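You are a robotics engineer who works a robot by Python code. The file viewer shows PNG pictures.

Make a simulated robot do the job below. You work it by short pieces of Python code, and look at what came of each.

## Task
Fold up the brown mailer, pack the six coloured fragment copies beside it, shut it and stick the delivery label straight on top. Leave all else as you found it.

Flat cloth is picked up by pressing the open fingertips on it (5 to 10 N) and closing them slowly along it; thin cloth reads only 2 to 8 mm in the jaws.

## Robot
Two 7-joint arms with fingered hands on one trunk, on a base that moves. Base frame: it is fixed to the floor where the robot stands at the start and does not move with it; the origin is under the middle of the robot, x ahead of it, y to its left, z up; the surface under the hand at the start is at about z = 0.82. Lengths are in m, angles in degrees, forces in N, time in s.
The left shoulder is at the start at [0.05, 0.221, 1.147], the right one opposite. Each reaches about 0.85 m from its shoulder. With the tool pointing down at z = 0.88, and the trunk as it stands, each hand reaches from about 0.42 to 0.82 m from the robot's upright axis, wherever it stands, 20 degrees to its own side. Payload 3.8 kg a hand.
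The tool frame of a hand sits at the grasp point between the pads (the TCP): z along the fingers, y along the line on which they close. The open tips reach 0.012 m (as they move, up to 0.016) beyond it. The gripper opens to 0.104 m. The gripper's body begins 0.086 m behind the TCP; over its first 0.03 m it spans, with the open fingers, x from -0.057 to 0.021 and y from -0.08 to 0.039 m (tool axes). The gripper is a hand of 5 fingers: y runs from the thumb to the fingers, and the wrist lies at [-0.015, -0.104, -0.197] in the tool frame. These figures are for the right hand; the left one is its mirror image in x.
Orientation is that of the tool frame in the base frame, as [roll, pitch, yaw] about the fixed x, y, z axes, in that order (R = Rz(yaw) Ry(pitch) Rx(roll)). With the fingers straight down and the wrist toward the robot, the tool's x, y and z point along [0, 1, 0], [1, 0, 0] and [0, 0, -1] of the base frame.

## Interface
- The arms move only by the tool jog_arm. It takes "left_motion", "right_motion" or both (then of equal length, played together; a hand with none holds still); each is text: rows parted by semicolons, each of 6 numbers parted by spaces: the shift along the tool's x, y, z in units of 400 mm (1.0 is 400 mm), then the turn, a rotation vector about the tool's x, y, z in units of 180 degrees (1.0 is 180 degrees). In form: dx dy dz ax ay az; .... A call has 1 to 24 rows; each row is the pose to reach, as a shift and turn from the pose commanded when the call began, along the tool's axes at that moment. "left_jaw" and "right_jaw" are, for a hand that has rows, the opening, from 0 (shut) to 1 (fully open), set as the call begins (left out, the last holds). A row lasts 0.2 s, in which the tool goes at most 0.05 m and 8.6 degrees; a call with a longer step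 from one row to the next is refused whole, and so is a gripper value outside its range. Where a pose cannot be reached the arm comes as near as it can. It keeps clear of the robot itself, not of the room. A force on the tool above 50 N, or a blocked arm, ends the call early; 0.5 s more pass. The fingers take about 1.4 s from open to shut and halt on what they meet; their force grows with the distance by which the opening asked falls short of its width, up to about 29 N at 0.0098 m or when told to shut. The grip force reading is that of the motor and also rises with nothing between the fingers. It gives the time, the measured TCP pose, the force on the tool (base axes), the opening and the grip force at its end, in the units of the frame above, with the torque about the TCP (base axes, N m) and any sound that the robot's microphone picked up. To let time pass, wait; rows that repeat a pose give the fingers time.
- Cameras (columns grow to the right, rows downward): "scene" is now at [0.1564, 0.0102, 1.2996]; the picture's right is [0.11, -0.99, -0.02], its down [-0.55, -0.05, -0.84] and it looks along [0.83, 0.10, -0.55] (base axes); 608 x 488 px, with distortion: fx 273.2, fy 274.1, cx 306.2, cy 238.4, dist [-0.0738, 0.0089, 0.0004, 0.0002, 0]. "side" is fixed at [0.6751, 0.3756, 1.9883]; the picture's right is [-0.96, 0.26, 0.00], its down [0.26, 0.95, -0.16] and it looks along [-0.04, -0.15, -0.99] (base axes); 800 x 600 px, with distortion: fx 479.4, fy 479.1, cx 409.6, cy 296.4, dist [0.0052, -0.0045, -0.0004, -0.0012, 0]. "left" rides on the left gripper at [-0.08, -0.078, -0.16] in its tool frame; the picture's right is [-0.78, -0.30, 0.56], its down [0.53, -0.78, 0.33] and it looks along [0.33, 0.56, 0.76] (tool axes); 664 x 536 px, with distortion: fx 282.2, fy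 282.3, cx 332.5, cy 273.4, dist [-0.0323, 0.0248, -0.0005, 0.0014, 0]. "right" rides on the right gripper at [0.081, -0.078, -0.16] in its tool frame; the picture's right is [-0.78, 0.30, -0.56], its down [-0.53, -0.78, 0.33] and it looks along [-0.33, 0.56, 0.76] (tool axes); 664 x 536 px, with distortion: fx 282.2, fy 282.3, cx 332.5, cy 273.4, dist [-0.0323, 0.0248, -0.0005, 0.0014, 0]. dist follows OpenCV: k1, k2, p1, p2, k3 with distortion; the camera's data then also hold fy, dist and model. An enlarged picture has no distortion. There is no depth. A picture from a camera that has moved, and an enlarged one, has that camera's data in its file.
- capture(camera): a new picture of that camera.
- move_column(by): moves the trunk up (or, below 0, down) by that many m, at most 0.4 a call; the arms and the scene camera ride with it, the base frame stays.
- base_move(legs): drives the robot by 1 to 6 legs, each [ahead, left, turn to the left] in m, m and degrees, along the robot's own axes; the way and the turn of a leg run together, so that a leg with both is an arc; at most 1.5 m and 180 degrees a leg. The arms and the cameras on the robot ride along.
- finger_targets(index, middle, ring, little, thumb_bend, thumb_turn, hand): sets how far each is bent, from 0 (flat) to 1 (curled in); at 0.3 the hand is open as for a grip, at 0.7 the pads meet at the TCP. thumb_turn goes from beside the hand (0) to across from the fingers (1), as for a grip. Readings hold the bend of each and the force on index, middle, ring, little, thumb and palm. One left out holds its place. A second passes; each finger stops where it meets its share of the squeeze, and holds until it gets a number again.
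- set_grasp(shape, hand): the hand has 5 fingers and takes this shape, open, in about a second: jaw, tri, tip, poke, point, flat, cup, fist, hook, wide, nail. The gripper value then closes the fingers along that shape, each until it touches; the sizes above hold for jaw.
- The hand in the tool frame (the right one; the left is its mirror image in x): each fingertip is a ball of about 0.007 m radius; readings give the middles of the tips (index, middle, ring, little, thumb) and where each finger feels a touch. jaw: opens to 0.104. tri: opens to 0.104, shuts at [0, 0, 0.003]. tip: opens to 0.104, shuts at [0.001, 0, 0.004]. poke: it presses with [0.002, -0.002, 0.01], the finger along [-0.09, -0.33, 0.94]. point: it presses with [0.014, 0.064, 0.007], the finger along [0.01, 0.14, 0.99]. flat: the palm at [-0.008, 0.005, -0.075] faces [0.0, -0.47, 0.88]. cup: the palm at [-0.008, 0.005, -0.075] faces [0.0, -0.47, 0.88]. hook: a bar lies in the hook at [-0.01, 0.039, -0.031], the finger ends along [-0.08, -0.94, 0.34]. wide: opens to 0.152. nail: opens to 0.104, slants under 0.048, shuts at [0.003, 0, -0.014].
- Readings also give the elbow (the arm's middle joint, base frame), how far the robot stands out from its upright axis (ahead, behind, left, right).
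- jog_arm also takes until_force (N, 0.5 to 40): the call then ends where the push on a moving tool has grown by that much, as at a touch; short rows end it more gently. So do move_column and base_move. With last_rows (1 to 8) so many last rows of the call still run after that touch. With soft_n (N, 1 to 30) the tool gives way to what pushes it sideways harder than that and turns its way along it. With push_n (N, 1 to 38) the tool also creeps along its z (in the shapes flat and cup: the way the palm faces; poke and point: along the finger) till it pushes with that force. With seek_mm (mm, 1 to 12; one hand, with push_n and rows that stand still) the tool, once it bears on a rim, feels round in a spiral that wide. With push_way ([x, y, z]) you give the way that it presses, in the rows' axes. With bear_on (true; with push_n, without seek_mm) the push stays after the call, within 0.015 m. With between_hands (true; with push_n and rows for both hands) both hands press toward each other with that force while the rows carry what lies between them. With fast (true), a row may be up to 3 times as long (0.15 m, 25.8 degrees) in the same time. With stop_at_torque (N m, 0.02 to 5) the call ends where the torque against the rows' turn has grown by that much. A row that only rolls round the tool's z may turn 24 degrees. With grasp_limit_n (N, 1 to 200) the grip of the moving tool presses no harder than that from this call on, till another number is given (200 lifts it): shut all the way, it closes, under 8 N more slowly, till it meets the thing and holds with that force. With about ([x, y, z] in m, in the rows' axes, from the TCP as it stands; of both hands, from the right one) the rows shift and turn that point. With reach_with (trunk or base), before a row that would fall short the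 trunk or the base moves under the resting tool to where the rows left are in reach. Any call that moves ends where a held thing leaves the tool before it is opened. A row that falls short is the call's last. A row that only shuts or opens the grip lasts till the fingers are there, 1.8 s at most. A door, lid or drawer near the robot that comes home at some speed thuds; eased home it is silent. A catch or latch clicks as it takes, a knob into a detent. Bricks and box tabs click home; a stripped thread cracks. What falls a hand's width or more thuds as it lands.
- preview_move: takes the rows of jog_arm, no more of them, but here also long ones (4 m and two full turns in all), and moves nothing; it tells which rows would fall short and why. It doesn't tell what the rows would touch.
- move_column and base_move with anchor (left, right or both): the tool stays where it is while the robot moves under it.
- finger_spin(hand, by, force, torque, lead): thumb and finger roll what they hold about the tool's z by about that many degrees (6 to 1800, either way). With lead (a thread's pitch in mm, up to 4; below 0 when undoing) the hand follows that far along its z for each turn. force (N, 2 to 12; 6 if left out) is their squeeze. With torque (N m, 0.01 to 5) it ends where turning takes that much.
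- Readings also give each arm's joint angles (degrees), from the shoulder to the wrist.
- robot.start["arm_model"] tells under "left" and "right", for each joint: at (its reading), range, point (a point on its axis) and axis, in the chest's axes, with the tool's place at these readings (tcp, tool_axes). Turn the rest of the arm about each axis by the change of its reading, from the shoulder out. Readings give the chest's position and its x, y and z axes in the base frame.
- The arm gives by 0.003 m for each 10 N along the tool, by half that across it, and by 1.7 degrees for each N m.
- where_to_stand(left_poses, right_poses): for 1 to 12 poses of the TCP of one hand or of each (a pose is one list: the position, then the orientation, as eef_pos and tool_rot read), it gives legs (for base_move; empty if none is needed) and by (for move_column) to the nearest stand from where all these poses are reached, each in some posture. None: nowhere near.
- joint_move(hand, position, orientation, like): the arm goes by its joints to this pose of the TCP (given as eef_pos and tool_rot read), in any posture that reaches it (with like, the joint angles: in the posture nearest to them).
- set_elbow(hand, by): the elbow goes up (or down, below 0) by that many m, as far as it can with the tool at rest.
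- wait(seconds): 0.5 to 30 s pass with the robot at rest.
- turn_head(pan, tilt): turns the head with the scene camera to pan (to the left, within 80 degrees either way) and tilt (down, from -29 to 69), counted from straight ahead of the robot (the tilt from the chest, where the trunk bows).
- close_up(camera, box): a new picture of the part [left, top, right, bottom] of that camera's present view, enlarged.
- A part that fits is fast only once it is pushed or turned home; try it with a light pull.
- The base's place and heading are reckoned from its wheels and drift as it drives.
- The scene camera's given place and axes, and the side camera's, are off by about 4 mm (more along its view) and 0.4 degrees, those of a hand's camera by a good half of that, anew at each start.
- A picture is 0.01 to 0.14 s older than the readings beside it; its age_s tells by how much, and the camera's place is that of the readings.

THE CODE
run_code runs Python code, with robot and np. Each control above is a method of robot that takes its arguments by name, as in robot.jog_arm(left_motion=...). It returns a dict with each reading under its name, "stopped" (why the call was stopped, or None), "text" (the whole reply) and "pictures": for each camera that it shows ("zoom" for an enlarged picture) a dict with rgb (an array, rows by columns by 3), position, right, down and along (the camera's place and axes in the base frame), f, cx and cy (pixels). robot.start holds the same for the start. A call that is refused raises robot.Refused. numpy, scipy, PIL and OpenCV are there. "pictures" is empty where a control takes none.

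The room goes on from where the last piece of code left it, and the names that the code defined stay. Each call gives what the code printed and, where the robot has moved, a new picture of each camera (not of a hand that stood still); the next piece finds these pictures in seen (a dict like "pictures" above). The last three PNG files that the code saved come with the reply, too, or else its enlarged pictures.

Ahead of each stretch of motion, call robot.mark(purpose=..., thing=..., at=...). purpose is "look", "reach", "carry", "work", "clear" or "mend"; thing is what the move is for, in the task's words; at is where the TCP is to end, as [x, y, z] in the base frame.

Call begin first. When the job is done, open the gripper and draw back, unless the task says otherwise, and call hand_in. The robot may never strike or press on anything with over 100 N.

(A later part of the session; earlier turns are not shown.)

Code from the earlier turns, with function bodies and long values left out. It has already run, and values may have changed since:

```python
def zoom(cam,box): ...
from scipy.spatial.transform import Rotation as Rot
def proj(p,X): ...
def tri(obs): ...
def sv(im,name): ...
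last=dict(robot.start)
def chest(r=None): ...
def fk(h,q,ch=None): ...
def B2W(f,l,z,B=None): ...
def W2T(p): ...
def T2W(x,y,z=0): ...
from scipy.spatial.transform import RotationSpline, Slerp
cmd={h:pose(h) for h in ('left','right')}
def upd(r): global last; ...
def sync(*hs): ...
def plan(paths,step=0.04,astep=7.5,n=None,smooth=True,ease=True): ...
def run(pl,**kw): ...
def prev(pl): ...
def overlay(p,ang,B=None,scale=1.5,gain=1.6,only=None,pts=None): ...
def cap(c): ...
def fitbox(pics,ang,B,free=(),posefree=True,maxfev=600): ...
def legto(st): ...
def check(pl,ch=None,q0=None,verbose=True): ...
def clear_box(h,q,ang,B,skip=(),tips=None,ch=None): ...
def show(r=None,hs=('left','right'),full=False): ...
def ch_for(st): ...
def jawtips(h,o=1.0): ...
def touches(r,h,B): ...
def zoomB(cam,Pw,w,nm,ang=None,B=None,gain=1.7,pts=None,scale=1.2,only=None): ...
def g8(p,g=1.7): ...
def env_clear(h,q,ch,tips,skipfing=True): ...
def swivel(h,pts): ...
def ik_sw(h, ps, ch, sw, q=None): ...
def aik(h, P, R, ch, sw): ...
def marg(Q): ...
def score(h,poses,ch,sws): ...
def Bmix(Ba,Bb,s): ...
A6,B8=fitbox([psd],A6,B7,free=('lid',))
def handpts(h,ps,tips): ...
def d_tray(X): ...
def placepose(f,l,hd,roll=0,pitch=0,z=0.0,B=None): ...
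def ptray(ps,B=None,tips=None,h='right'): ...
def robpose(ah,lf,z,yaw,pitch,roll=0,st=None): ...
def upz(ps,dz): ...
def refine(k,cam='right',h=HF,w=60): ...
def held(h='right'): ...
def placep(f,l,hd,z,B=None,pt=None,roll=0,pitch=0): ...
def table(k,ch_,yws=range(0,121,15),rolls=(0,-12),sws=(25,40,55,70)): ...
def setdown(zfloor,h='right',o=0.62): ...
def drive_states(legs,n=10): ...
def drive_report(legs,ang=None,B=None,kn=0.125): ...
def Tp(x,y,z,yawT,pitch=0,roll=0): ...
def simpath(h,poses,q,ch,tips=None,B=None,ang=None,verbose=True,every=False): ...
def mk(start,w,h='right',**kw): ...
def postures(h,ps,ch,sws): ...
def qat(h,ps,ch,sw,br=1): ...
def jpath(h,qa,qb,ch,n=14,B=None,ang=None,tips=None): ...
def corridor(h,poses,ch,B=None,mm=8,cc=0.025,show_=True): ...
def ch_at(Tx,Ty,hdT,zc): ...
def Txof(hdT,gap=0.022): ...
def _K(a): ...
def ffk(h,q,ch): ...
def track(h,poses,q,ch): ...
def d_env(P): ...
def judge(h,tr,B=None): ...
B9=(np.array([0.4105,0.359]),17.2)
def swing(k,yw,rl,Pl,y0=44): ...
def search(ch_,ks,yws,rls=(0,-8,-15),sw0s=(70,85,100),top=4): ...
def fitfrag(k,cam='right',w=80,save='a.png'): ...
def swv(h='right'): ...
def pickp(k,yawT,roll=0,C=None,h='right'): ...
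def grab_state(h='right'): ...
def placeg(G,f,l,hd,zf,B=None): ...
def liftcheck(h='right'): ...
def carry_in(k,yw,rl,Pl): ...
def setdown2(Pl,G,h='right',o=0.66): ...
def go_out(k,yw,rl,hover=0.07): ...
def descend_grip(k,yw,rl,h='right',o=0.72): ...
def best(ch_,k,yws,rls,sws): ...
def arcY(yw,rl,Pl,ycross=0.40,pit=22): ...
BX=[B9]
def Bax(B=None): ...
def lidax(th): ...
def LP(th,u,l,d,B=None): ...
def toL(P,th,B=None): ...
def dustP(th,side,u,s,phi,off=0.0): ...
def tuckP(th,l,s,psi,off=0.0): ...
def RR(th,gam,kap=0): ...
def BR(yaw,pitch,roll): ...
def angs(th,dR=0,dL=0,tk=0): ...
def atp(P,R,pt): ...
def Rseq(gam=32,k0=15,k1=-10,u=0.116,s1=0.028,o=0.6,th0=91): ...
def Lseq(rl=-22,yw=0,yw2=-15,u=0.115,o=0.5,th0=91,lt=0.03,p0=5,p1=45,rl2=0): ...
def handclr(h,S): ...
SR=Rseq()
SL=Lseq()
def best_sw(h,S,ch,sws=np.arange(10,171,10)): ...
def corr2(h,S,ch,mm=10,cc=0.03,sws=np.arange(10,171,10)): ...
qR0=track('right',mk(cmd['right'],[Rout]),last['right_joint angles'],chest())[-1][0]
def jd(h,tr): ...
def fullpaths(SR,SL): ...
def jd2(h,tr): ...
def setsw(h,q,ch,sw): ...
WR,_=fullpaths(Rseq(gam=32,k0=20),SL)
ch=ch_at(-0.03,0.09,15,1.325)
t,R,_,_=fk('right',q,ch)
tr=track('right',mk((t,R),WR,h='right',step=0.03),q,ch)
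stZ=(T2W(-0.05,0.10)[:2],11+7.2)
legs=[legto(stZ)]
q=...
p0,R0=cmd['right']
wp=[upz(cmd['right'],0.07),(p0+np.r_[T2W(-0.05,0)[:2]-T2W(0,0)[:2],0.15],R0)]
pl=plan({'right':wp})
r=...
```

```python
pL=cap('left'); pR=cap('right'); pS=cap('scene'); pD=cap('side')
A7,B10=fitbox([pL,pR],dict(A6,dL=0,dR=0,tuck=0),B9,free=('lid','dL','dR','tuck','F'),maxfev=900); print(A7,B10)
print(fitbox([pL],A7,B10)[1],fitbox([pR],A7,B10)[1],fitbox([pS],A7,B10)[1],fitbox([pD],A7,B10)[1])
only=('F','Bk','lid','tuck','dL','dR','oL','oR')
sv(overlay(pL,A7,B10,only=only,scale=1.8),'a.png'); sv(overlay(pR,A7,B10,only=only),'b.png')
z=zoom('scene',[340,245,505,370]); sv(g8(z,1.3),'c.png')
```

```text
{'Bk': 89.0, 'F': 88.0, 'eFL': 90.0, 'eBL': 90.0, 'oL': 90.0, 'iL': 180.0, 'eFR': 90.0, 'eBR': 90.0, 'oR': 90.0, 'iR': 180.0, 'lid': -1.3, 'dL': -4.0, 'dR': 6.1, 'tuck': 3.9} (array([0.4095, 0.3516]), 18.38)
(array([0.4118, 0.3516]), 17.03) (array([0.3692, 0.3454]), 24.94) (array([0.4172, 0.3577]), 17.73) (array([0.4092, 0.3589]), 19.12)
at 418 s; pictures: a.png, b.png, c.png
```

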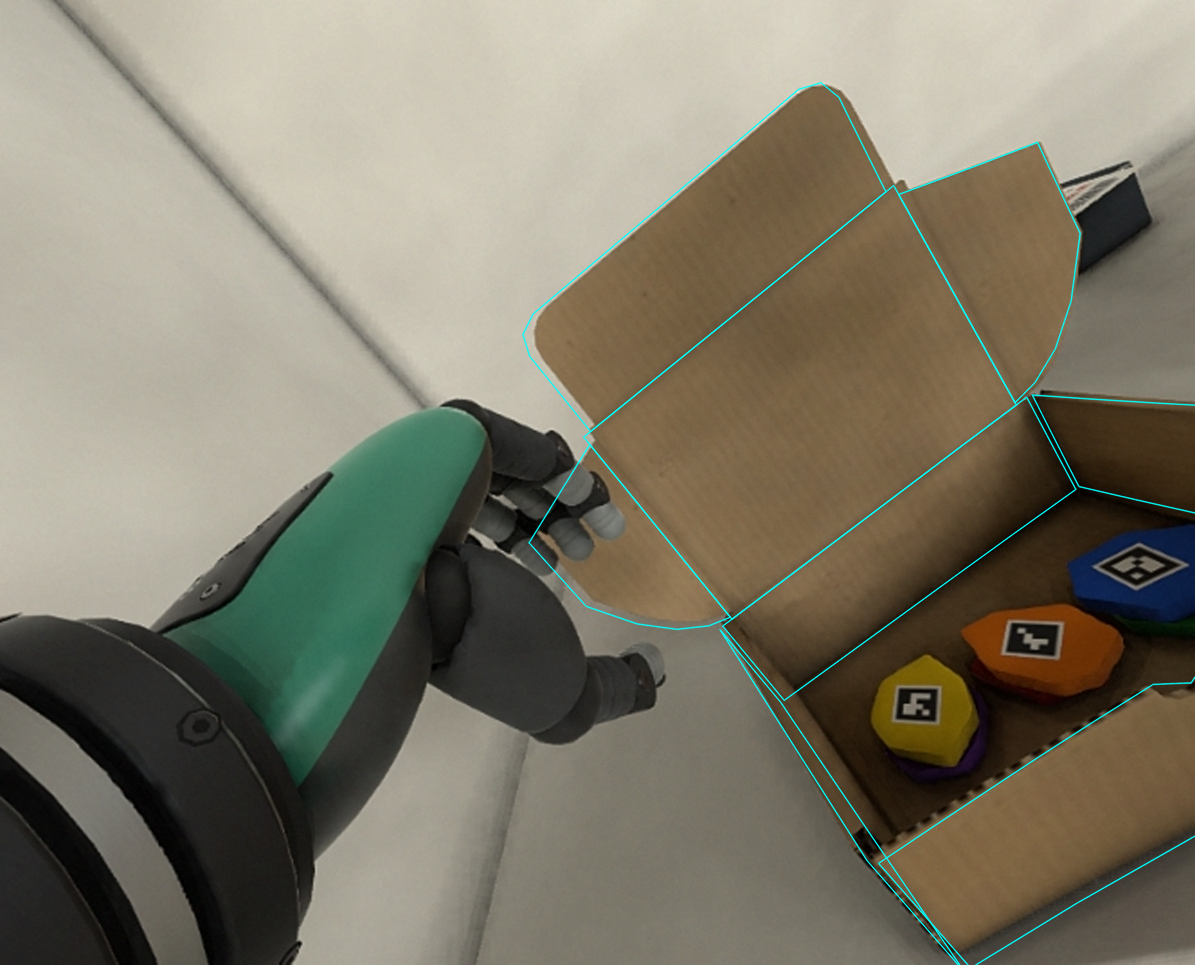

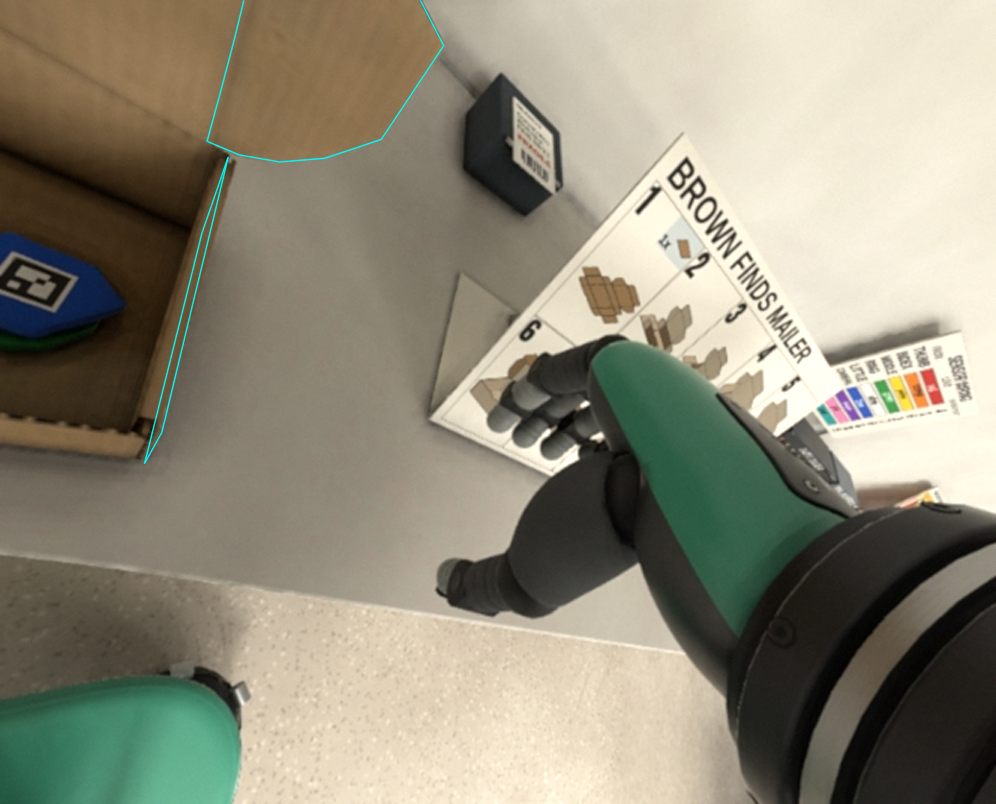

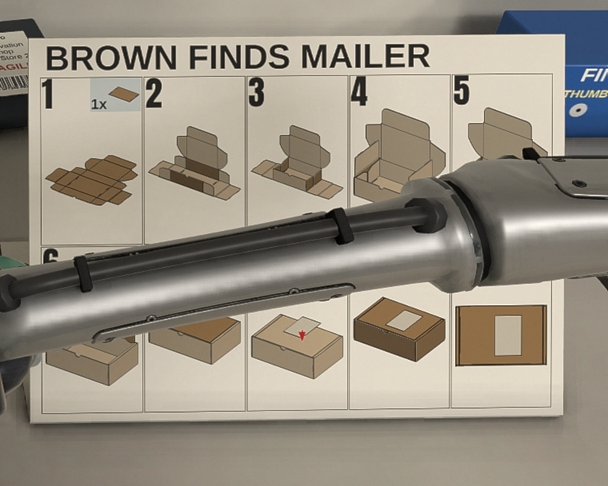

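```python
z1=zoom('left',[440,30,664,240]); z2=zoom('left',[280,160,560,545-9]) if False else zoom('left',[290,160,560,378]); z3=zoom('right',[40,0,330,320])
sv(g8(z1,1.6),'a.png'); sv(g8(z2,1.6),'b.png'); sv(g8(z3,1.6),'c.png')
print([np.asarray(z['rgb']).shape for z in (z1,z2,z3)])
```

```text
[(536, 664, 3), (536, 664, 3), (536, 664, 3)]
at 418 s; pictures: a.png, b.png, c.png
```

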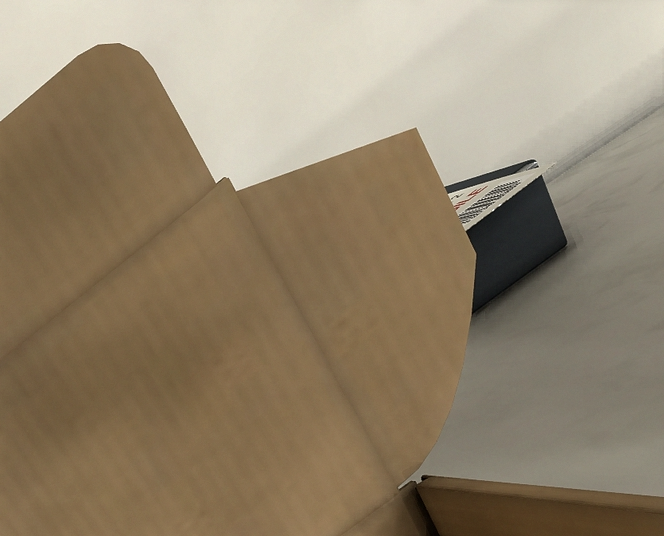

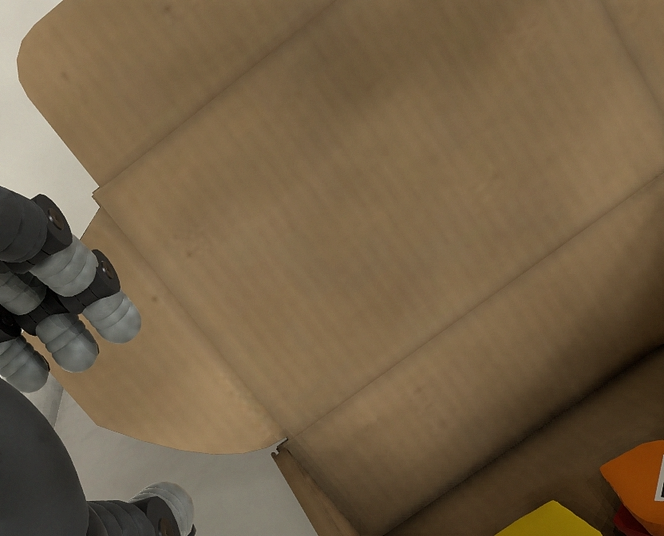

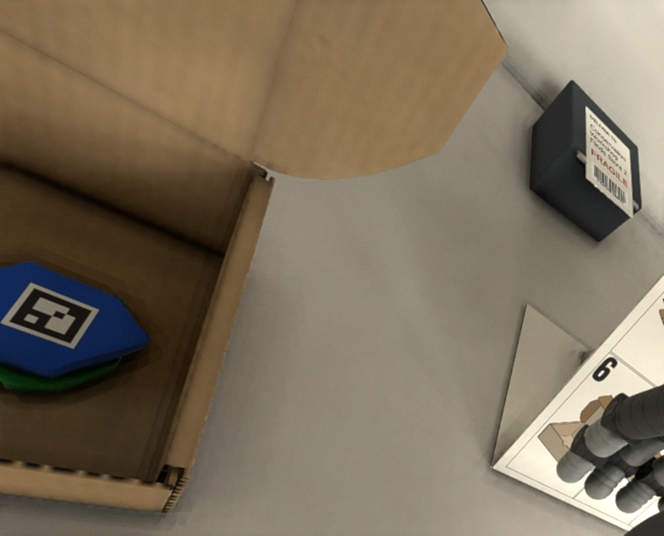

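```python
from scipy.optimize import least_squares
def ptfit(obs,B,th,free=('th',),A0=None,verbose=True,prior=None):
    A0=dict(dict(th=th,dR=0,dL=0,tk=0),**(A0 or {}))
    def un(x):
        A=dict(A0)
        for k,v in zip(free,x[3:]): A[k]=A0[k]+v
        return (np.array(B[0])+x[:2]*0.001,B[1]+x[2]),A
    def P3(spec,Bq,A):
        sv_=BX[0]; BX[0]=Bq
        try:
            k=spec[0]
            if k=='lid': return LP(A['th'],*spec[1:])
            if k=='dR': return dustP(A['th'],-1,spec[1],spec[2],A['dR'],*spec[3:])
            if k=='dL': return dustP(A['th'],1,spec[1],spec[2],A['dL'],*spec[3:])
            if k=='tk': return tuckP(A['th'],spec[1],spec[2],A['tk'],*spec[3:])
            return B2W(*spec[1:],B=Bq)
        finally: BX[0]=sv_
    def res(x):
        Bq,A=un(x); r=[]
        for p,uv,spec in obs:
            P=P3(spec,Bq,A); r.extend((proj(p,np.array([P]))[0]-uv)/p['f']*np.linalg.norm(P-np.array(p['position']))*1000)
        return np.r_[r,x[3:]*(0.15 if prior is None else prior)]
    s=least_squares(res,np.zeros(3+len(free))); Bq,A=un(s.x)
    if verbose: print(np.round(Bq[0],4),round(Bq[1],2),{k:round(float(v),1) for k,v in A.items()},'res mm',np.round(s.fun[:2*len(obs)].reshape(-1,2),1).tolist())
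    return Bq,A
obs=[(z1,(415,128),('dR',0.132,0.0725,-0.001)),(z1,(476,253),('dR',0.072,0.0725,-0.001)),(z1,(229,178),('lid',0.164,-0.1175,0.001)),(z1,(237,191),('lid',0.158,-0.1175,0.001)),
     (z2,(92,196),('lid',0.164,0.1175,0.001)),(z2,(100,207),('lid',0.158,0.1175,0.001)),(z2,(97,425),('dL',0.072,0.0725,-0.001)),
     (z3,(507,47),('dR',0.132,0.0725,-0.001)),(z3,(441,152),('dR',0.072,0.0725,-0.001)),(z3,(274,178),('b',0.085,-0.130,0.083)),(z3,(187,480),('b',-0.085,-0.130,0.083)),(pL,(531,529),('b',-0.086,0.1255,0.001))]
B10,A_=ptfit(obs,B9,91,free=('th','dR','dL'))
print(tri([(z1,(415,128)),(z3,(507,47))]) if False else '')
sv(overlay(pL,angs(A_['th'],A_['dR'],A_['dL']),B10,only=only,scale=1.8),'a.png'); sv(overlay(z3,angs(A_['th'],A_['dR'],A_['dL']),B10,only=only),'b.png')
```

```text
[0.413  0.3523] 16.73 {'th': 90.9, 'dR': -0.2, 'dL': -1.6, 'tk': 0.0} res mm [[-0.4, -2.3], [-2.8, -0.6], [-1.1, -1.5], [-1.7, -1.4], [-2.0, 0.8], [-2.0, 0.3], [-3.7, 0.4], [3.3, 3.0], [1.2, 0.9], [0.2, -0.1], [0.7, 1.0], [-0.8, 0.8]]
at 418 s; pictures: a.png, b.png
```

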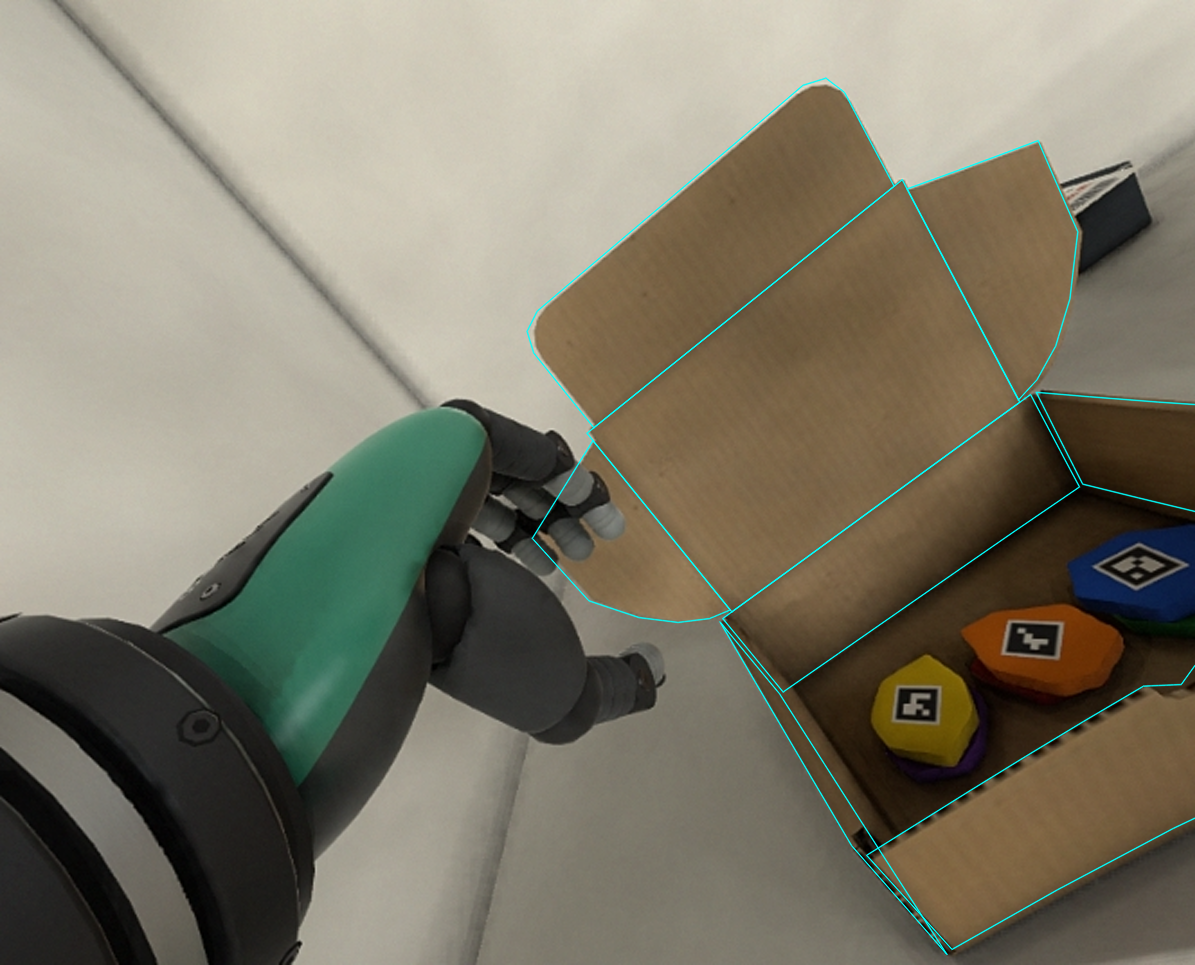

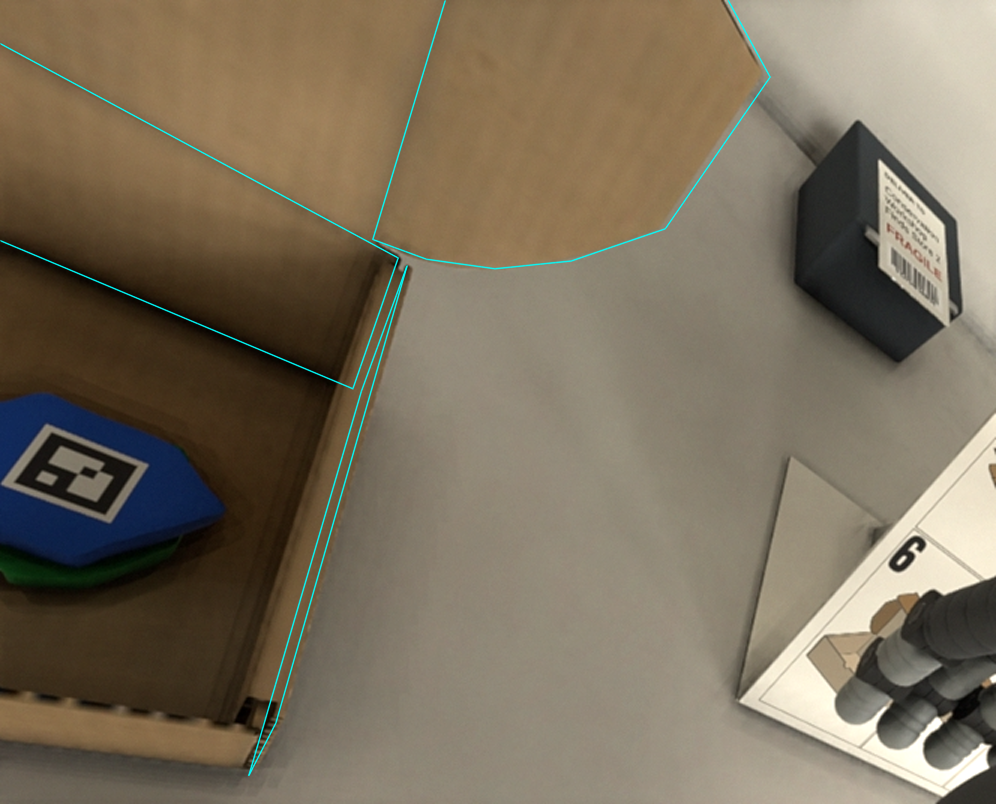

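```python
BX[0]=B10; sync()
SR=Rseq(gam=32,k0=15); r0=SR[0]['ps']
H1=(r0[0]+Bax()@np.array([-0.09,-0.04,0.085]),r0[1]); H2=(r0[0]+Bax()@np.array([0,-0.02,0.05]),r0[1])
PL0=atp(dustP(91,1,0.115,0.045,-1,0),BR(0,0,-22),(0,0,0.0035)); HL=(PL0[0]-PL0[1][:,2]*0.07,PL0[1]); HL1=(HL[0]+Bax()@np.array([-0.09,0,0.01]),BR(-5,12,-18))
pl=plan({'right':[H1,H2],'left':[HL1,HL]})
Av=angs(91)
qR=simpath('right',pl['right'],np.array(last['right_joint angles']),chest(),B=B10,ang=Av,tips=jawtips('right',0.6))
qL=simpath('left',pl['left'],np.array(last['left_joint angles']),chest(),B=B10,ang=Av,tips=jawtips('left',0.42))
check(pl); print(prev(pl))
ch=chest()
for sw in (120,135,150):
    q=setsw('right',qR,ch,sw); print('sw',sw,np.round(q),'elbow dz',(fk('right',q,ch)[2][3]-fk('right',qR,ch)[2][3]).round(3))
    tr=track('right',mk(H2,[e['ps'] for e in SR],h='right',step=0.03),q,ch); print(jd2('right',tr))
    if sw==135:
        for x in tr: print('   ',np.round(W2T(x[5]),2),np.round(x[0]).astype(int),int(swivel('right',[0,x[1],0,x[2],0,x[3]])),np.round(W2T(x[2]),2))
```

```text
13 rows {'card': (0.027, 'palm2', 12), 'box': (0.032, 'thumb/dR', 12), 'lim': (14, 4, 2), 'dq': (-12, '', 11)} q [77, 41, -99, 72, 39, 0, 111] sw [90, 90, 90, 90, 90, 90, 90, 89, 90, 91, 89, 85, 82] 82
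  13 rows {'box': (0.043, 'f1/dL', 11), 'lim': (19, 4, 0), 'dq': (-16, '', 3)} q [58, 49, -48, 73, 76, -57, 18] sw [92, 90, 89, 89, 90, 92, 95, 98, 102, 107, 111, 114, 115] 115
13 rows {'ik_right': (-0.0, 12, 0.0), 'lim_right': (13.526, 3), 'ik_left': (-0.0, 12, 0.0), 'lim_left': (19.256, 1), 'wall': (0.081, 3, 'left', 'elbow'), 'backwall': (0.315, 12, 'right', 'f1'), 'card': (0.027, 12, 'right', 'palm2'), 'table': (0.238, 0, 'left', 'thenar'), 'hands': (0.183, 0, 'cam', 'cam')} {'right': [77, 41, -99, 72, 39, 0, 111], 'left': [58, 49, -48, 73, 76, -57, 18]}
every row is in reach
left fingertips at the last pose, as now bent (base frame): [[0.473, 0.562, 1.084], [0.467, 0.576, 1.078], [0.463, 0.592, 1.075], [0.461, 0.611, 1.081], [0.416, 0.551, 1.084]]
right fingertips at the last pose, as now bent (base frame): [[0.653, 0.21, 1.081], [0.655, 0.202, 1.067], [0.658, 0.191, 1.056], [0.662, 0.173, 1.05], [0.574, 0.202, 1.067]]
sw 120 [ 49.  35. -51.  72.  75. -21.  43.] elbow dz [-0.036  0.011 -0.095]
{'cl': 0.082, 'lim': 23, 'j': 2, 'dq': 26, 'err': 0.0, 'd': 0.55, 'sw': (118, 177), 'q6': 8}
sw 135 [ 41.  28. -35.  72.  68. -29.  37.] elbow dz [-0.053  0.032 -0.126]
{'cl': 0.082, 'lim': 22, 'j': 2, 'dq': 26, 'err': 0.0, 'd': 0.55, 'sw': (134, 179), 'q6': 15}
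    [0.63 0.13 1.06] [ 41  27 -36  70  69 -27  35] 135 [ 0.22 -0.19  1.14]
    [0.63 0.14 1.03] [ 41  24 -37  66  72 -24  30] 136 [ 0.22 -0.18  1.13]
    [0.61 0.14 1.02] [ 36  27 -37  71  68 -23  35] 135 [ 0.2  -0.19  1.12]
    [0.59 0.14 1.03] [ 32  30 -36  79  62 -24  42] 134 [ 0.18 -0.21  1.11]
    [0.56 0.15 1.02] [ 30  30 -36  83  60 -27  45] 134 [ 0.18 -0.21  1.11]
    [0.55 0.18 1.02] [ 33  27 -38  82  62 -29  43] 135 [ 0.19 -0.2   1.11]
    [0.56 0.21 1.02] [ 39  23 -42  72  71 -32  35] 135 [ 0.21 -0.17  1.12]
    [0.55 0.22 1.02] [ 40  22 -42  72  72 -33  33] 135 [ 0.21 -0.16  1.12]
    [0.53 0.22 1.02] [ 35  24 -42  78  72 -26  28] 135 [ 0.2  -0.18  1.11]
    [0.52 0.22 1.02] [ 31  26 -42  81  78 -20  17] 134 [ 0.18 -0.19  1.1 ]
    [0.51 0.21 1.01] [ 27  27 -42  83  89 -15  -2] 135 [ 0.17 -0.2   1.09]
    [0.49 0.21 1.  ] [ 19  22 -33  84 102 -18 -28] 144 [ 0.13 -0.18  1.07]
    [0.48 0.21 0.99] [ 13  15 -24  83 109 -24 -50] 155 [ 0.1  -0.16  1.05]
    [0.47 0.21 0.98] [  9   9 -17  81 114 -31 -68] 165 [ 0.08 -0.14  1.04]
    [0.46 0.2  0.97] [  7   4 -12  77 118 -39 -83] 172 [ 0.07 -0.12  1.04]
    [0.45 0.2  0.96] [  6   1  -8  72 121 -47 -96] 177 [ 0.06 -0.1   1.04]
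    [0.45 0.2  0.95] [   7    0   -7   69  122  -51 -102] 179 [ 0.07 -0.09  1.04]
sw 150 [ 36.  20. -21.  72.  61. -36.  30.] elbow dz [-0.069  0.062 -0.15 ]
{'cl': 0.082, 'lim': 20, 'j': 2, 'dq': 21, 'err': 0.0, 'd': 0.55, 'sw': (-179, 175), 'q6': 23}
at 418 s; pictures: scene, side
```

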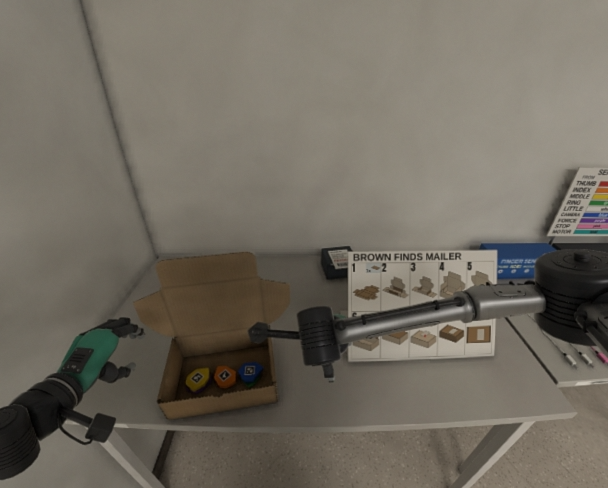

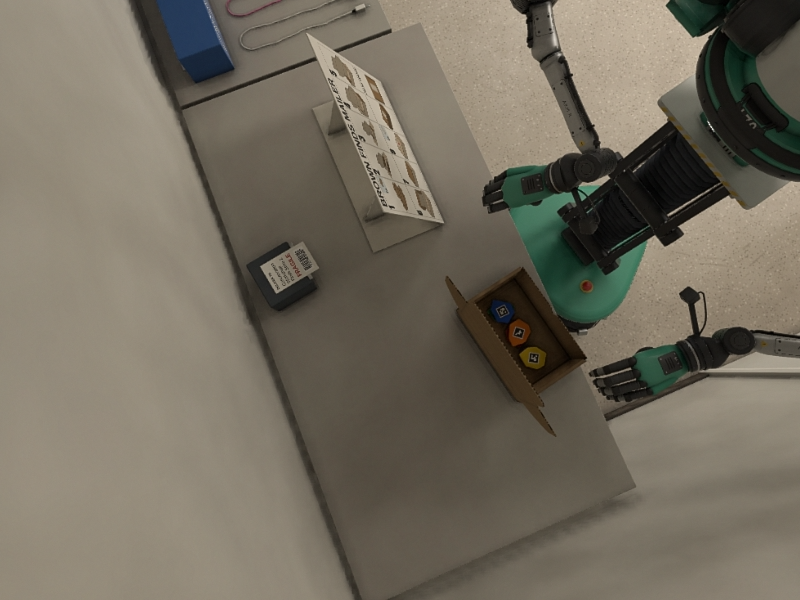

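```python
SR=Rseq(gam=32,k0=18); r0=SR[0]['ps']
H1=(r0[0]+Bax()@np.array([-0.06,-0.025,0.08]),r0[1]); H2=(r0[0]+Bax()@np.array([-0.003,-0.006,0.045]),r0[1])
H0=(0.5*(H1[0]+cmd['right'][0])+np.array([0,0,0.02]),Slerp([0,1],Rot.from_matrix([cmd['right'][1],H1[1]]))(0.6).as_matrix())
pl=plan({'right':[H0,H1],'left':[HL1,HL]})
qR=simpath('right',pl['right'],np.array(last['right_joint angles']),chest(),B=B10,ang=Av,tips=jawtips('right',0.6))
pv=prev(pl); assert pv.startswith('every row'),pv
robot.mark(purpose='reach',thing='side flaps of the mailer lid',at=PL0[0].round(3).tolist())
r=run(pl,right_jaw=0.6,left_jaw=0.42); show(r); print(swv('right'),swv('left'))
q=np.array(last['right_joint angles']); ch=chest(); q2=setsw('right',q,ch,142); dz=(fk('right',q2,ch)[2][3]-fk('right',q,ch)[2][3])[2]; print(dz,np.round(q2))
if not r['stopped']:
    r=upd(robot.set_elbow(hand='right',by=float(round(dz,3)))); show(r,hs=('right',)); print(swv('right'))
```

```text
11 rows {'card': (0.057, 'f3', 10), 'box': (0.061, 'f1/dR', 8), 'lim': (19, 4, 2), 'dq': (-9, '', 4)} q [66, 54, -82, 95, 20, -14, 121] sw [90, 90, 90, 90, 90, 90, 90, 90, 90, 92, 93] 93
t 420.4 stopped: None {}
  left [0.4436, 0.5575, 1.0857] [180.0, 22.1, 106.7] F [-0.7, -1.2, -1.4] w 0.0443 ff [0.0, 0.0, 0.0, 0.0, 0.0, 0.0] q [57, 49, -46, 73, 75, -58, 18] elbT [0.066, 0.559, 1.224]
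  right [0.5581, 0.1767, 1.1065] [163.5, -58.0, 105.4] F [0.1, -1.2, -0.2] w 0.0631 ff [0.0, 0.0, 0.0, 0.0, 0.0, 0.0] q [64, 54, -80, 95, 22, -14, 118] elbT [0.223, -0.293, 1.239]
  >> ['stops so far: 1']
95 117
-0.13864080842299042 [ 26.  30. -22.  95.  48. -36.  53.]
t 422.2 stopped: None {}
  right [0.5582, 0.1777, 1.106] [164.0, -58.0, 104.9] F [0.1, -0.8, 1.2] w 0.0631 ff [0.0, 0.0, 0.0, 0.0, 0.1, 0.0] q [27, 31, -24, 95, 48, -36, 54] elbT [0.169, -0.223, 1.107]
  >> ['stops so far: 1']
140
at 422 s; pictures: scene, right, left, side
```

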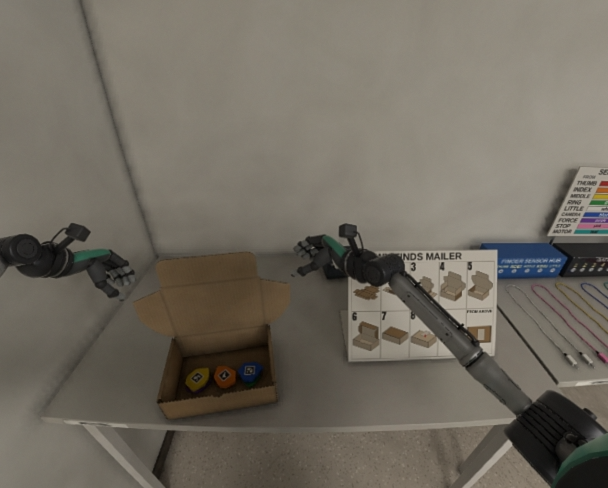

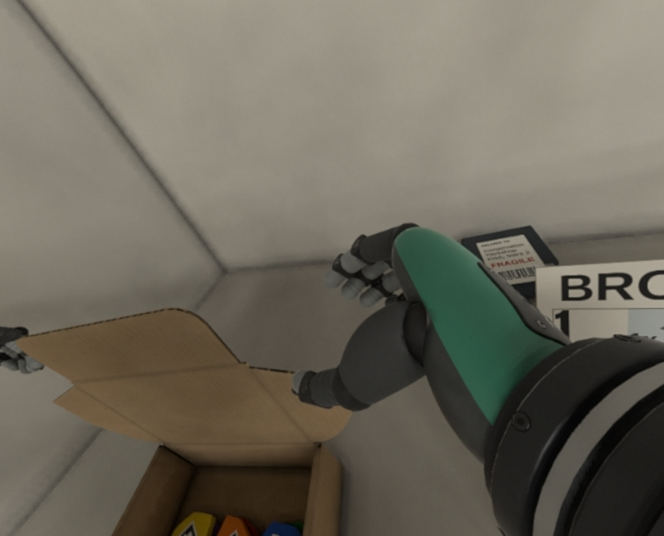

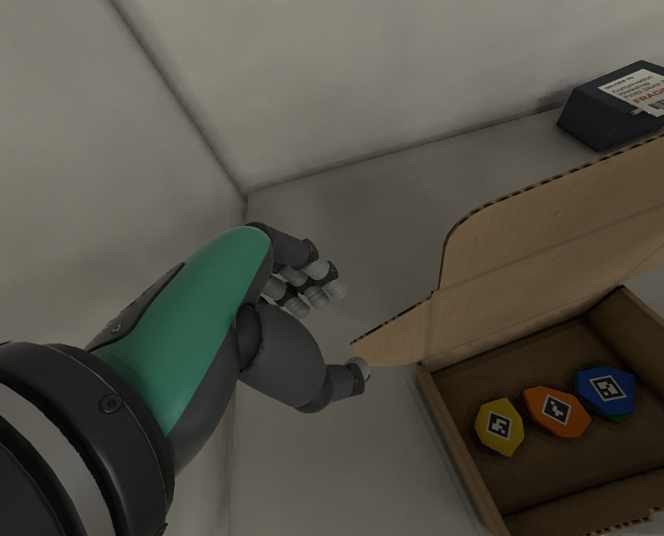

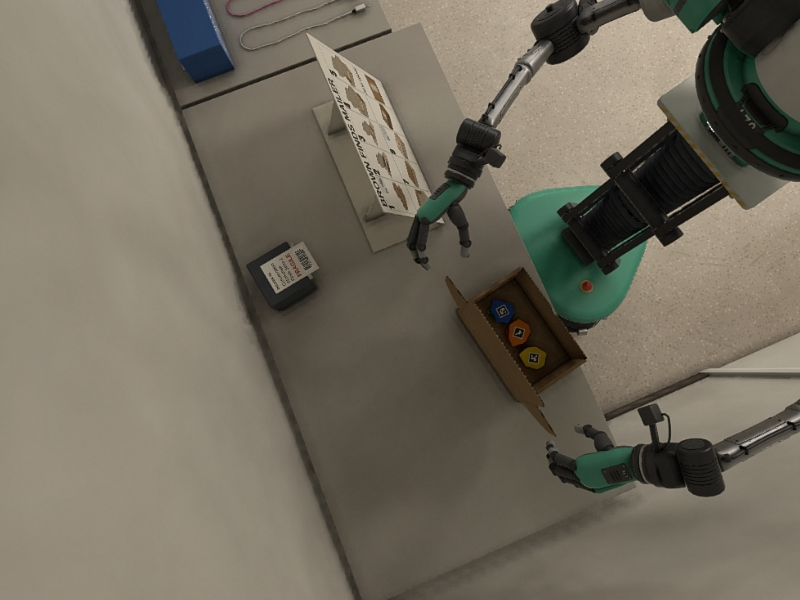

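```python
z4=zoomB('left',dustP(91,1,0.13,0.0,0),130,'a.png',Av,B10,only=only,scale=1.4)
z5=zoomB('right',dustP(91,-1,0.13,0.0,0),130,'b.png',Av,B10,only=only,scale=1.4)
z=zoom('scene',[345,305,445,365]); sv(g8(z,1.3),'c.png')
```

```text
at 422 s; pictures: a.png, b.png, c.png
```

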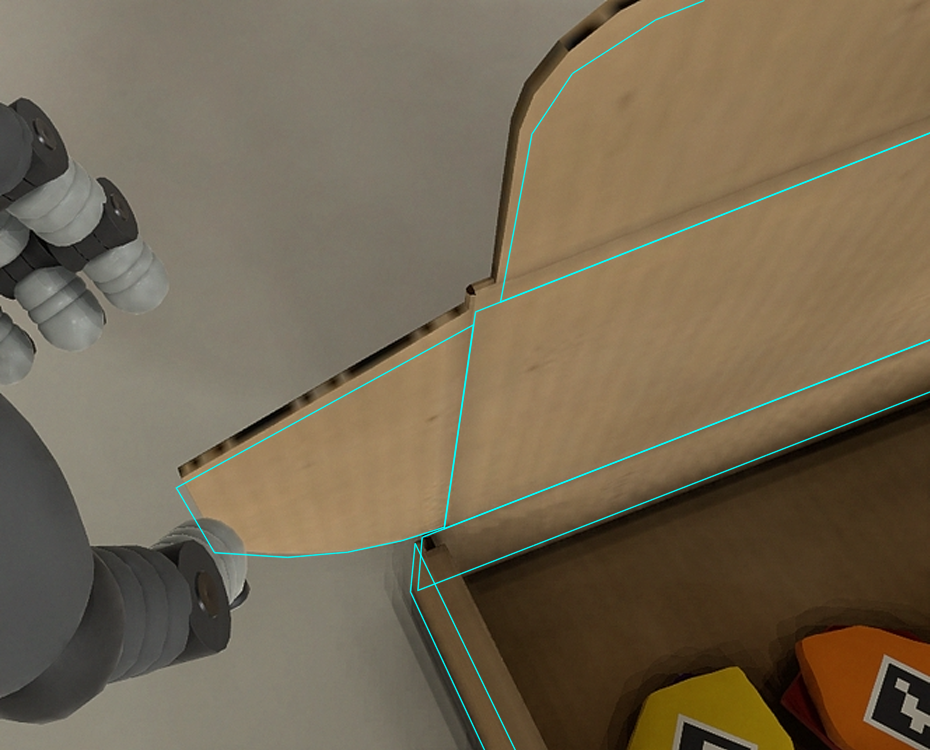

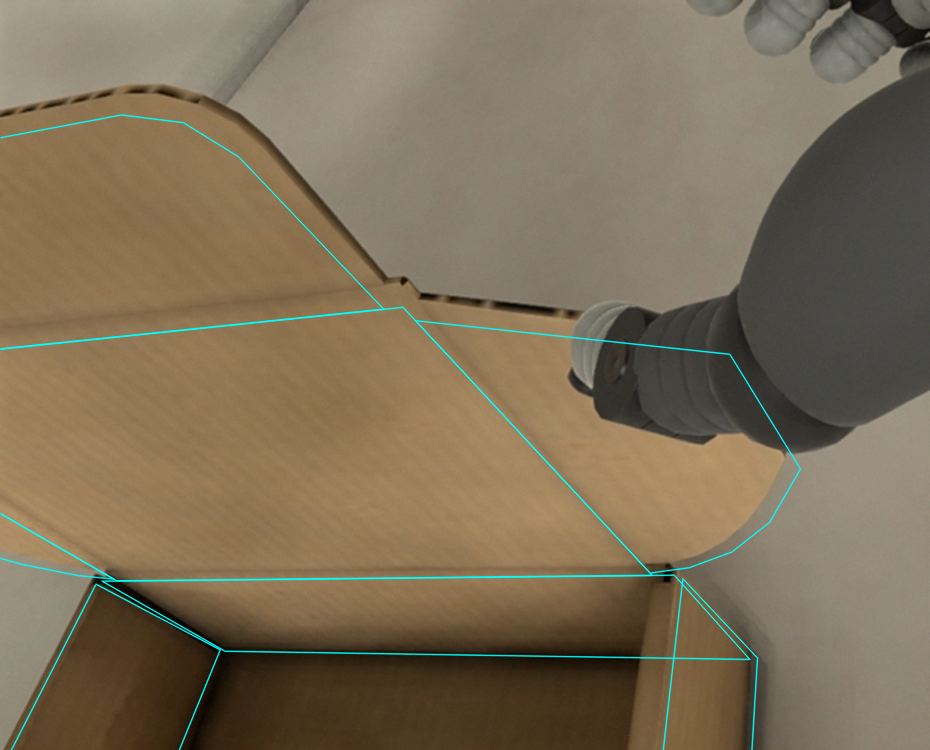

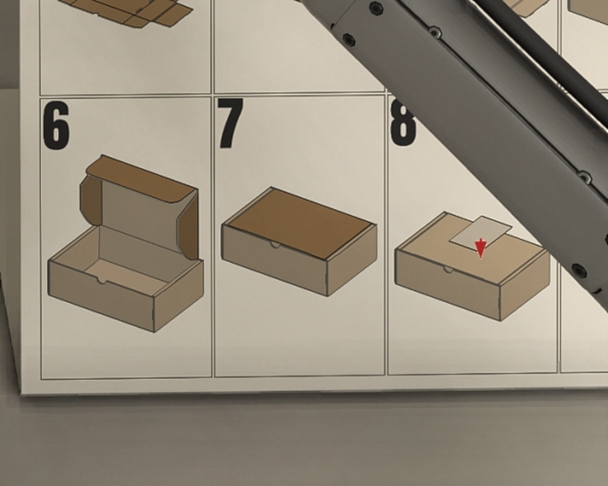

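```python
s=lambda x,y:(np.array([x,y])+0.5)/1.4-0.5
obs2=[(z4,s(470,290),('lid',0.164,0.1175,0)),(z4,s(494,281),('lid',0.164,0.112,0)),(z4,s(180,473),('dL',0.132,0.0725,0)),(z4,s(422,541),('b',0.085,0.130,0.083)),
      (z5,s(405,280),('lid',0.164,-0.1175,0)),(z5,s(388,282),('lid',0.164,-0.112,0)),(z5,s(421,297),('lid',0.158,-0.1175,0)),(z5,s(786,457),('dR',0.072,0.0725,-0.001)),(z5,s(97,577),('b',0.085,0.130,0.083))]
B11,A_=ptfit(obs+obs2,B10,92,free=('th','dR','dL'))
ptfit(obs2+obs[-3:],B10,92,free=('th','dR','dL'));
```

```text
[0.4136 0.3518] 16.58 {'th': 92.4, 'dR': 0.6, 'dL': 1.1, 'tk': 0.0} res mm [[-2.4, -1.9], [-2.8, -1.2], [-3.8, -0.4], [-4.3, -0.5], [-1.5, -0.6], [-1.5, -1.1], [-2.9, 0.1], [4.4, 2.0], [2.3, 0.9], [1.6, 0.6], [1.4, 1.0], [-1.2, -1.0], [-0.4, 0.3], [-0.3, 0.2], [-1.0, 0.5], [-3.7, 0.0], [1.8, 3.1], [1.2, 3.1], [0.7, 2.3], [5.2, 3.5], [-1.3, 2.2]]
[0.4138 0.3522] 16.76 {'th': 92.7, 'dR': -0.7, 'dL': 1.4, 'tk': 0.0} res mm [[-1.5, -0.2], [-1.4, -0.4], [-1.7, 0.6], [-4.2, 0.4], [1.9, 1.5], [1.4, 1.6], [0.8, 0.8], [4.8, 0.3], [-2.0, 2.5], [0.9, -0.5], [1.6, 0.1], [-1.1, -0.7]]
at 422 s; pictures: none, as the robot has not moved
```

```python
B11=(np.array([0.4137,0.352]),16.7); BX[0]=B11; TH0=92.6; Av=angs(TH0); sync()
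SR=Rseq(gam=32,k0=18,th0=TH0); r0=SR[0]['ps']; H2=(r0[0]+Bax()@np.array([0.0,-0.006,0.045]),r0[1])
PL0=atp(dustP(TH0,1,0.115,0.043,0,0),BR(0,0,-22),(0,0,0.0035))
pl=plan({'right':[H2],'left':[PL0]},step=0.025)
simpath('right',pl['right']+[r0],np.array(last['right_joint angles']),chest(),B=B11,ang=Av,tips=jawtips('right',0.6))
simpath('left',pl['left'],np.array(last['left_joint angles']),chest(),B=B11,ang=Av,tips=jawtips('left',0.42))
pv=prev(pl); assert pv.startswith('every row'),pv
r=run(pl); show(r)
if not r['stopped'] and max(last['left_finger forces'])<1:
    r=run({'left':[PL0]*4},left_jaw=0.0,grasp_limit_n=15); show(r,hs=('left',)); touches(r,'left',B11)
```

```text
6 rows {'card': (0.037, 'palm2', 5), 'box': (-0.005, 'thumb/dR', 5), 'lim': (44, 2, 5), 'dq': (-8, '', 5)} q [37, 21, -32, 67, 62, -24, 35] sw [141, 141, 142, 142, 142, 142] 142
  5 rows {'box': (0.02, 'f0/dL', 2), 'lim': (58, 6, 0), 'dq': (-2, '', 1)} q [52, 45, -48, 71, 71, -51, 19] sw [116, 116, 116, 116, 116] 116
t 423.7 stopped: None {}
  left [0.4536, 0.5346, 1.0213] [-179.9, 21.9, 106.7] F [0.6, 0.1, -0.6] w 0.0443 ff [0.0, 0.0, 0.1, 0.0, 0.0, 0.1] q [53, 45, -50, 71, 72, -50, 18] elbT [0.068, 0.548, 1.202]
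  right [0.6141, 0.2138, 1.0682] [166.5, -57.7, 103.1] F [0.2, -0.9, -0.1] w 0.0631 ff [0.0, 0.1, 0.0, 0.0, 0.0, 0.0] q [39, 23, -30, 72, 57, -30, 41] elbT [0.211, -0.175, 1.121]
  >> ['stops so far: 1']
t 426.6 stopped: None {}
  left [0.4537, 0.5344, 1.0211] [180.0, 21.9, 106.6] F [0.6, -0.3, 0.0] w 0.0001 ff [5.6, 4.3, 1.9, 0.0, 12.1, 0.0] q [53, 45, -50, 71, 72, -50, 18] elbT [0.068, 0.548, 1.203]
  >> ['stops so far: 1']
  touch left 0 [0.0897 0.156  0.2009] 5.6
  touch left 1 [0.0883 0.1716 0.1938] 4.3
  touch left 2 [0.0872 0.1882 0.1905] 1.9
  touch left 4 [0.0864 0.1622 0.1994] 12.1
at 427 s; pictures: scene, right, left, side
```

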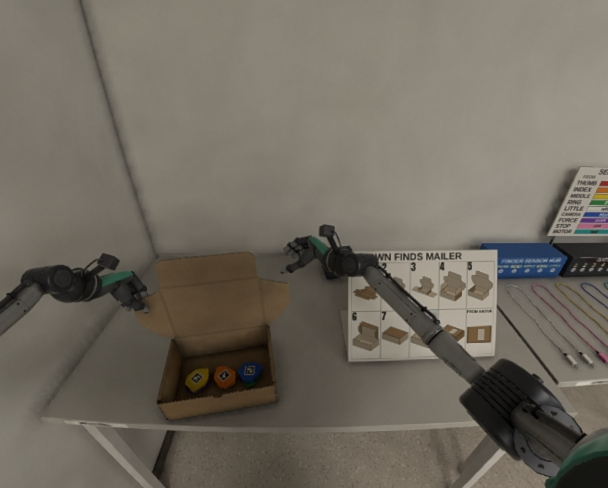

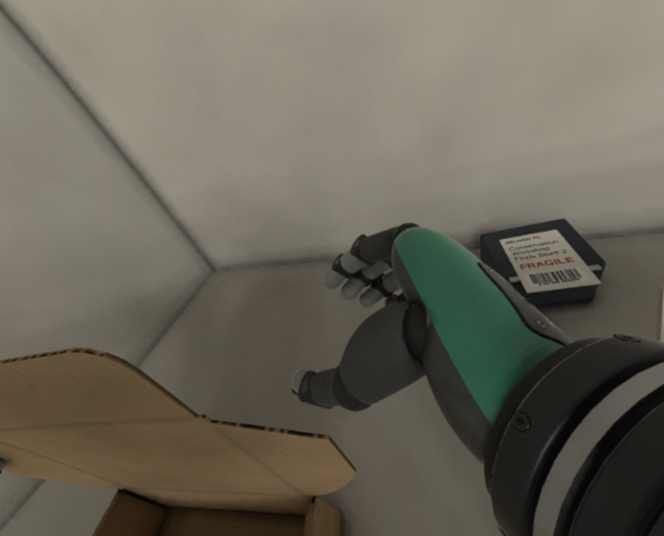

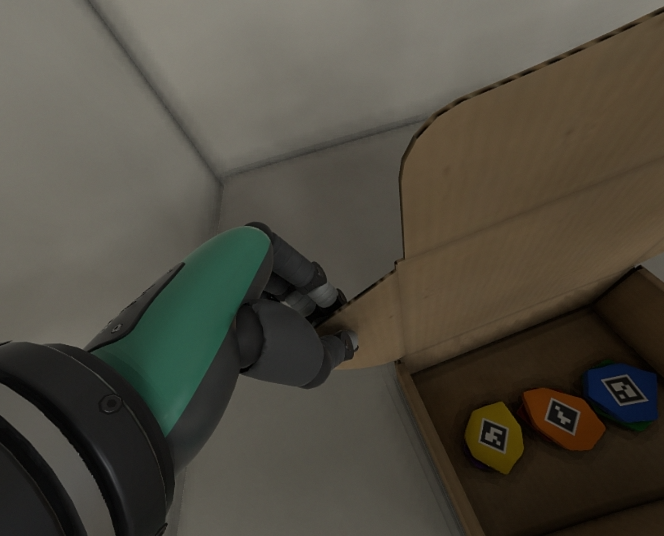

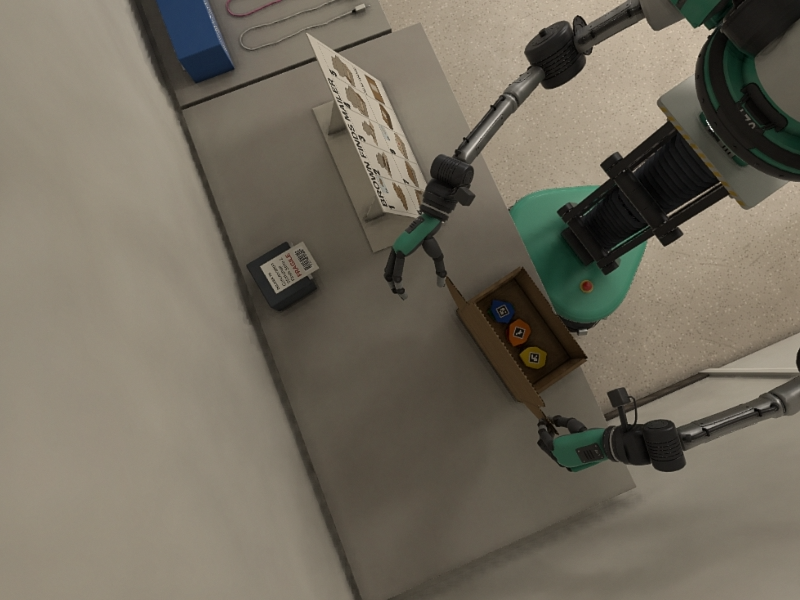

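```python
tb=np.array(last['right_fingertips'])[4]; print(tb)
def Rsw(phi,s,k,u=0.116,th=None): th=th or TH0; return atp(dustP(th,-1,u,s,phi,0.010),RR(th,32,k),tb)
way=[Rsw(-22,0.058,17,0.135),Rsw(-17,0.058,17),Rsw(10,0.058,17),Rsw(35,0.057,16),Rsw(60,0.056,14),Rsw(85,0.053,10),Rsw(105,0.048,7),Rsw(122,0.042,4)]
pl=plan({'right':way},step=0.018)
simpath('right',pl['right'][:3],np.array(last['right_joint angles']),chest(),B=B11,ang=Av,tips=jawtips('right',0.6))
simpath('right',pl['right'],np.array(last['right_joint angles']),chest(),B=B11,ang=Av,tips=jawtips('right',0.6))
pv=prev(pl); assert pv.startswith('every row'),pv
robot.mark(purpose='work',thing='right side flap of the mailer lid',at=way[-1][0].round(3).tolist())
r=run(pl); show(r); touches(r,'right',B11); touches(r,'left',B11)
```

```text
[-0.0004 -0.039   0.0034]
  3 rows {'card': (0.039, 'palm2', 2), 'box': (0.001, 'thumb/dR', 2), 'lim': (44, 2, 1), 'dq': (-4, '', 1)} q [39, 21, -32, 65, 64, -26, 32] sw [143, 143, 142] 142
  12 rows {'card': (0.034, 'palm2', 3), 'box': (-0.008, 'thumb/dR', 4), 'lim': (44, 2, 1), 'dq': (-6, '', 4)} q [36, 21, -35, 75, 64, -35, 37] sw [143, 143, 142, 141, 141, 141, 141, 142, 142, 142, 142, 142] 142
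t 429.5 stopped: None {}
  left [0.4536, 0.5348, 1.0217] [180.0, 21.9, 106.6] F [0.0, 0.2, 0.7] w 0.0001 ff [5.4, 4.9, 3.3, 0.1, 13.2, 0.0] q [53, 45, -50, 71, 72, -50, 18] elbT [0.07, 0.548, 1.205]
  right [0.531, 0.2741, 1.0214] [-179.6, -57.9, 103.3] F [0.2, -1.0, 0.1] w 0.0624 ff [0.0, 0.0, 0.0, 0.0, 0.0, 0.1] q [36, 20, -34, 74, 64, -36, 36] elbT [0.199, -0.159, 1.108]
  >> ['stops so far: 1']
  touch left 0 [0.0892 0.1565 0.201 ] 5.4
  touch left 1 [0.0882 0.1729 0.1932] 4.9
  touch left 2 [0.0885 0.1894 0.1916] 3.3
  touch left 4 [0.086  0.1632 0.1983] 13.2
at 430 s; pictures: scene, right, side
```

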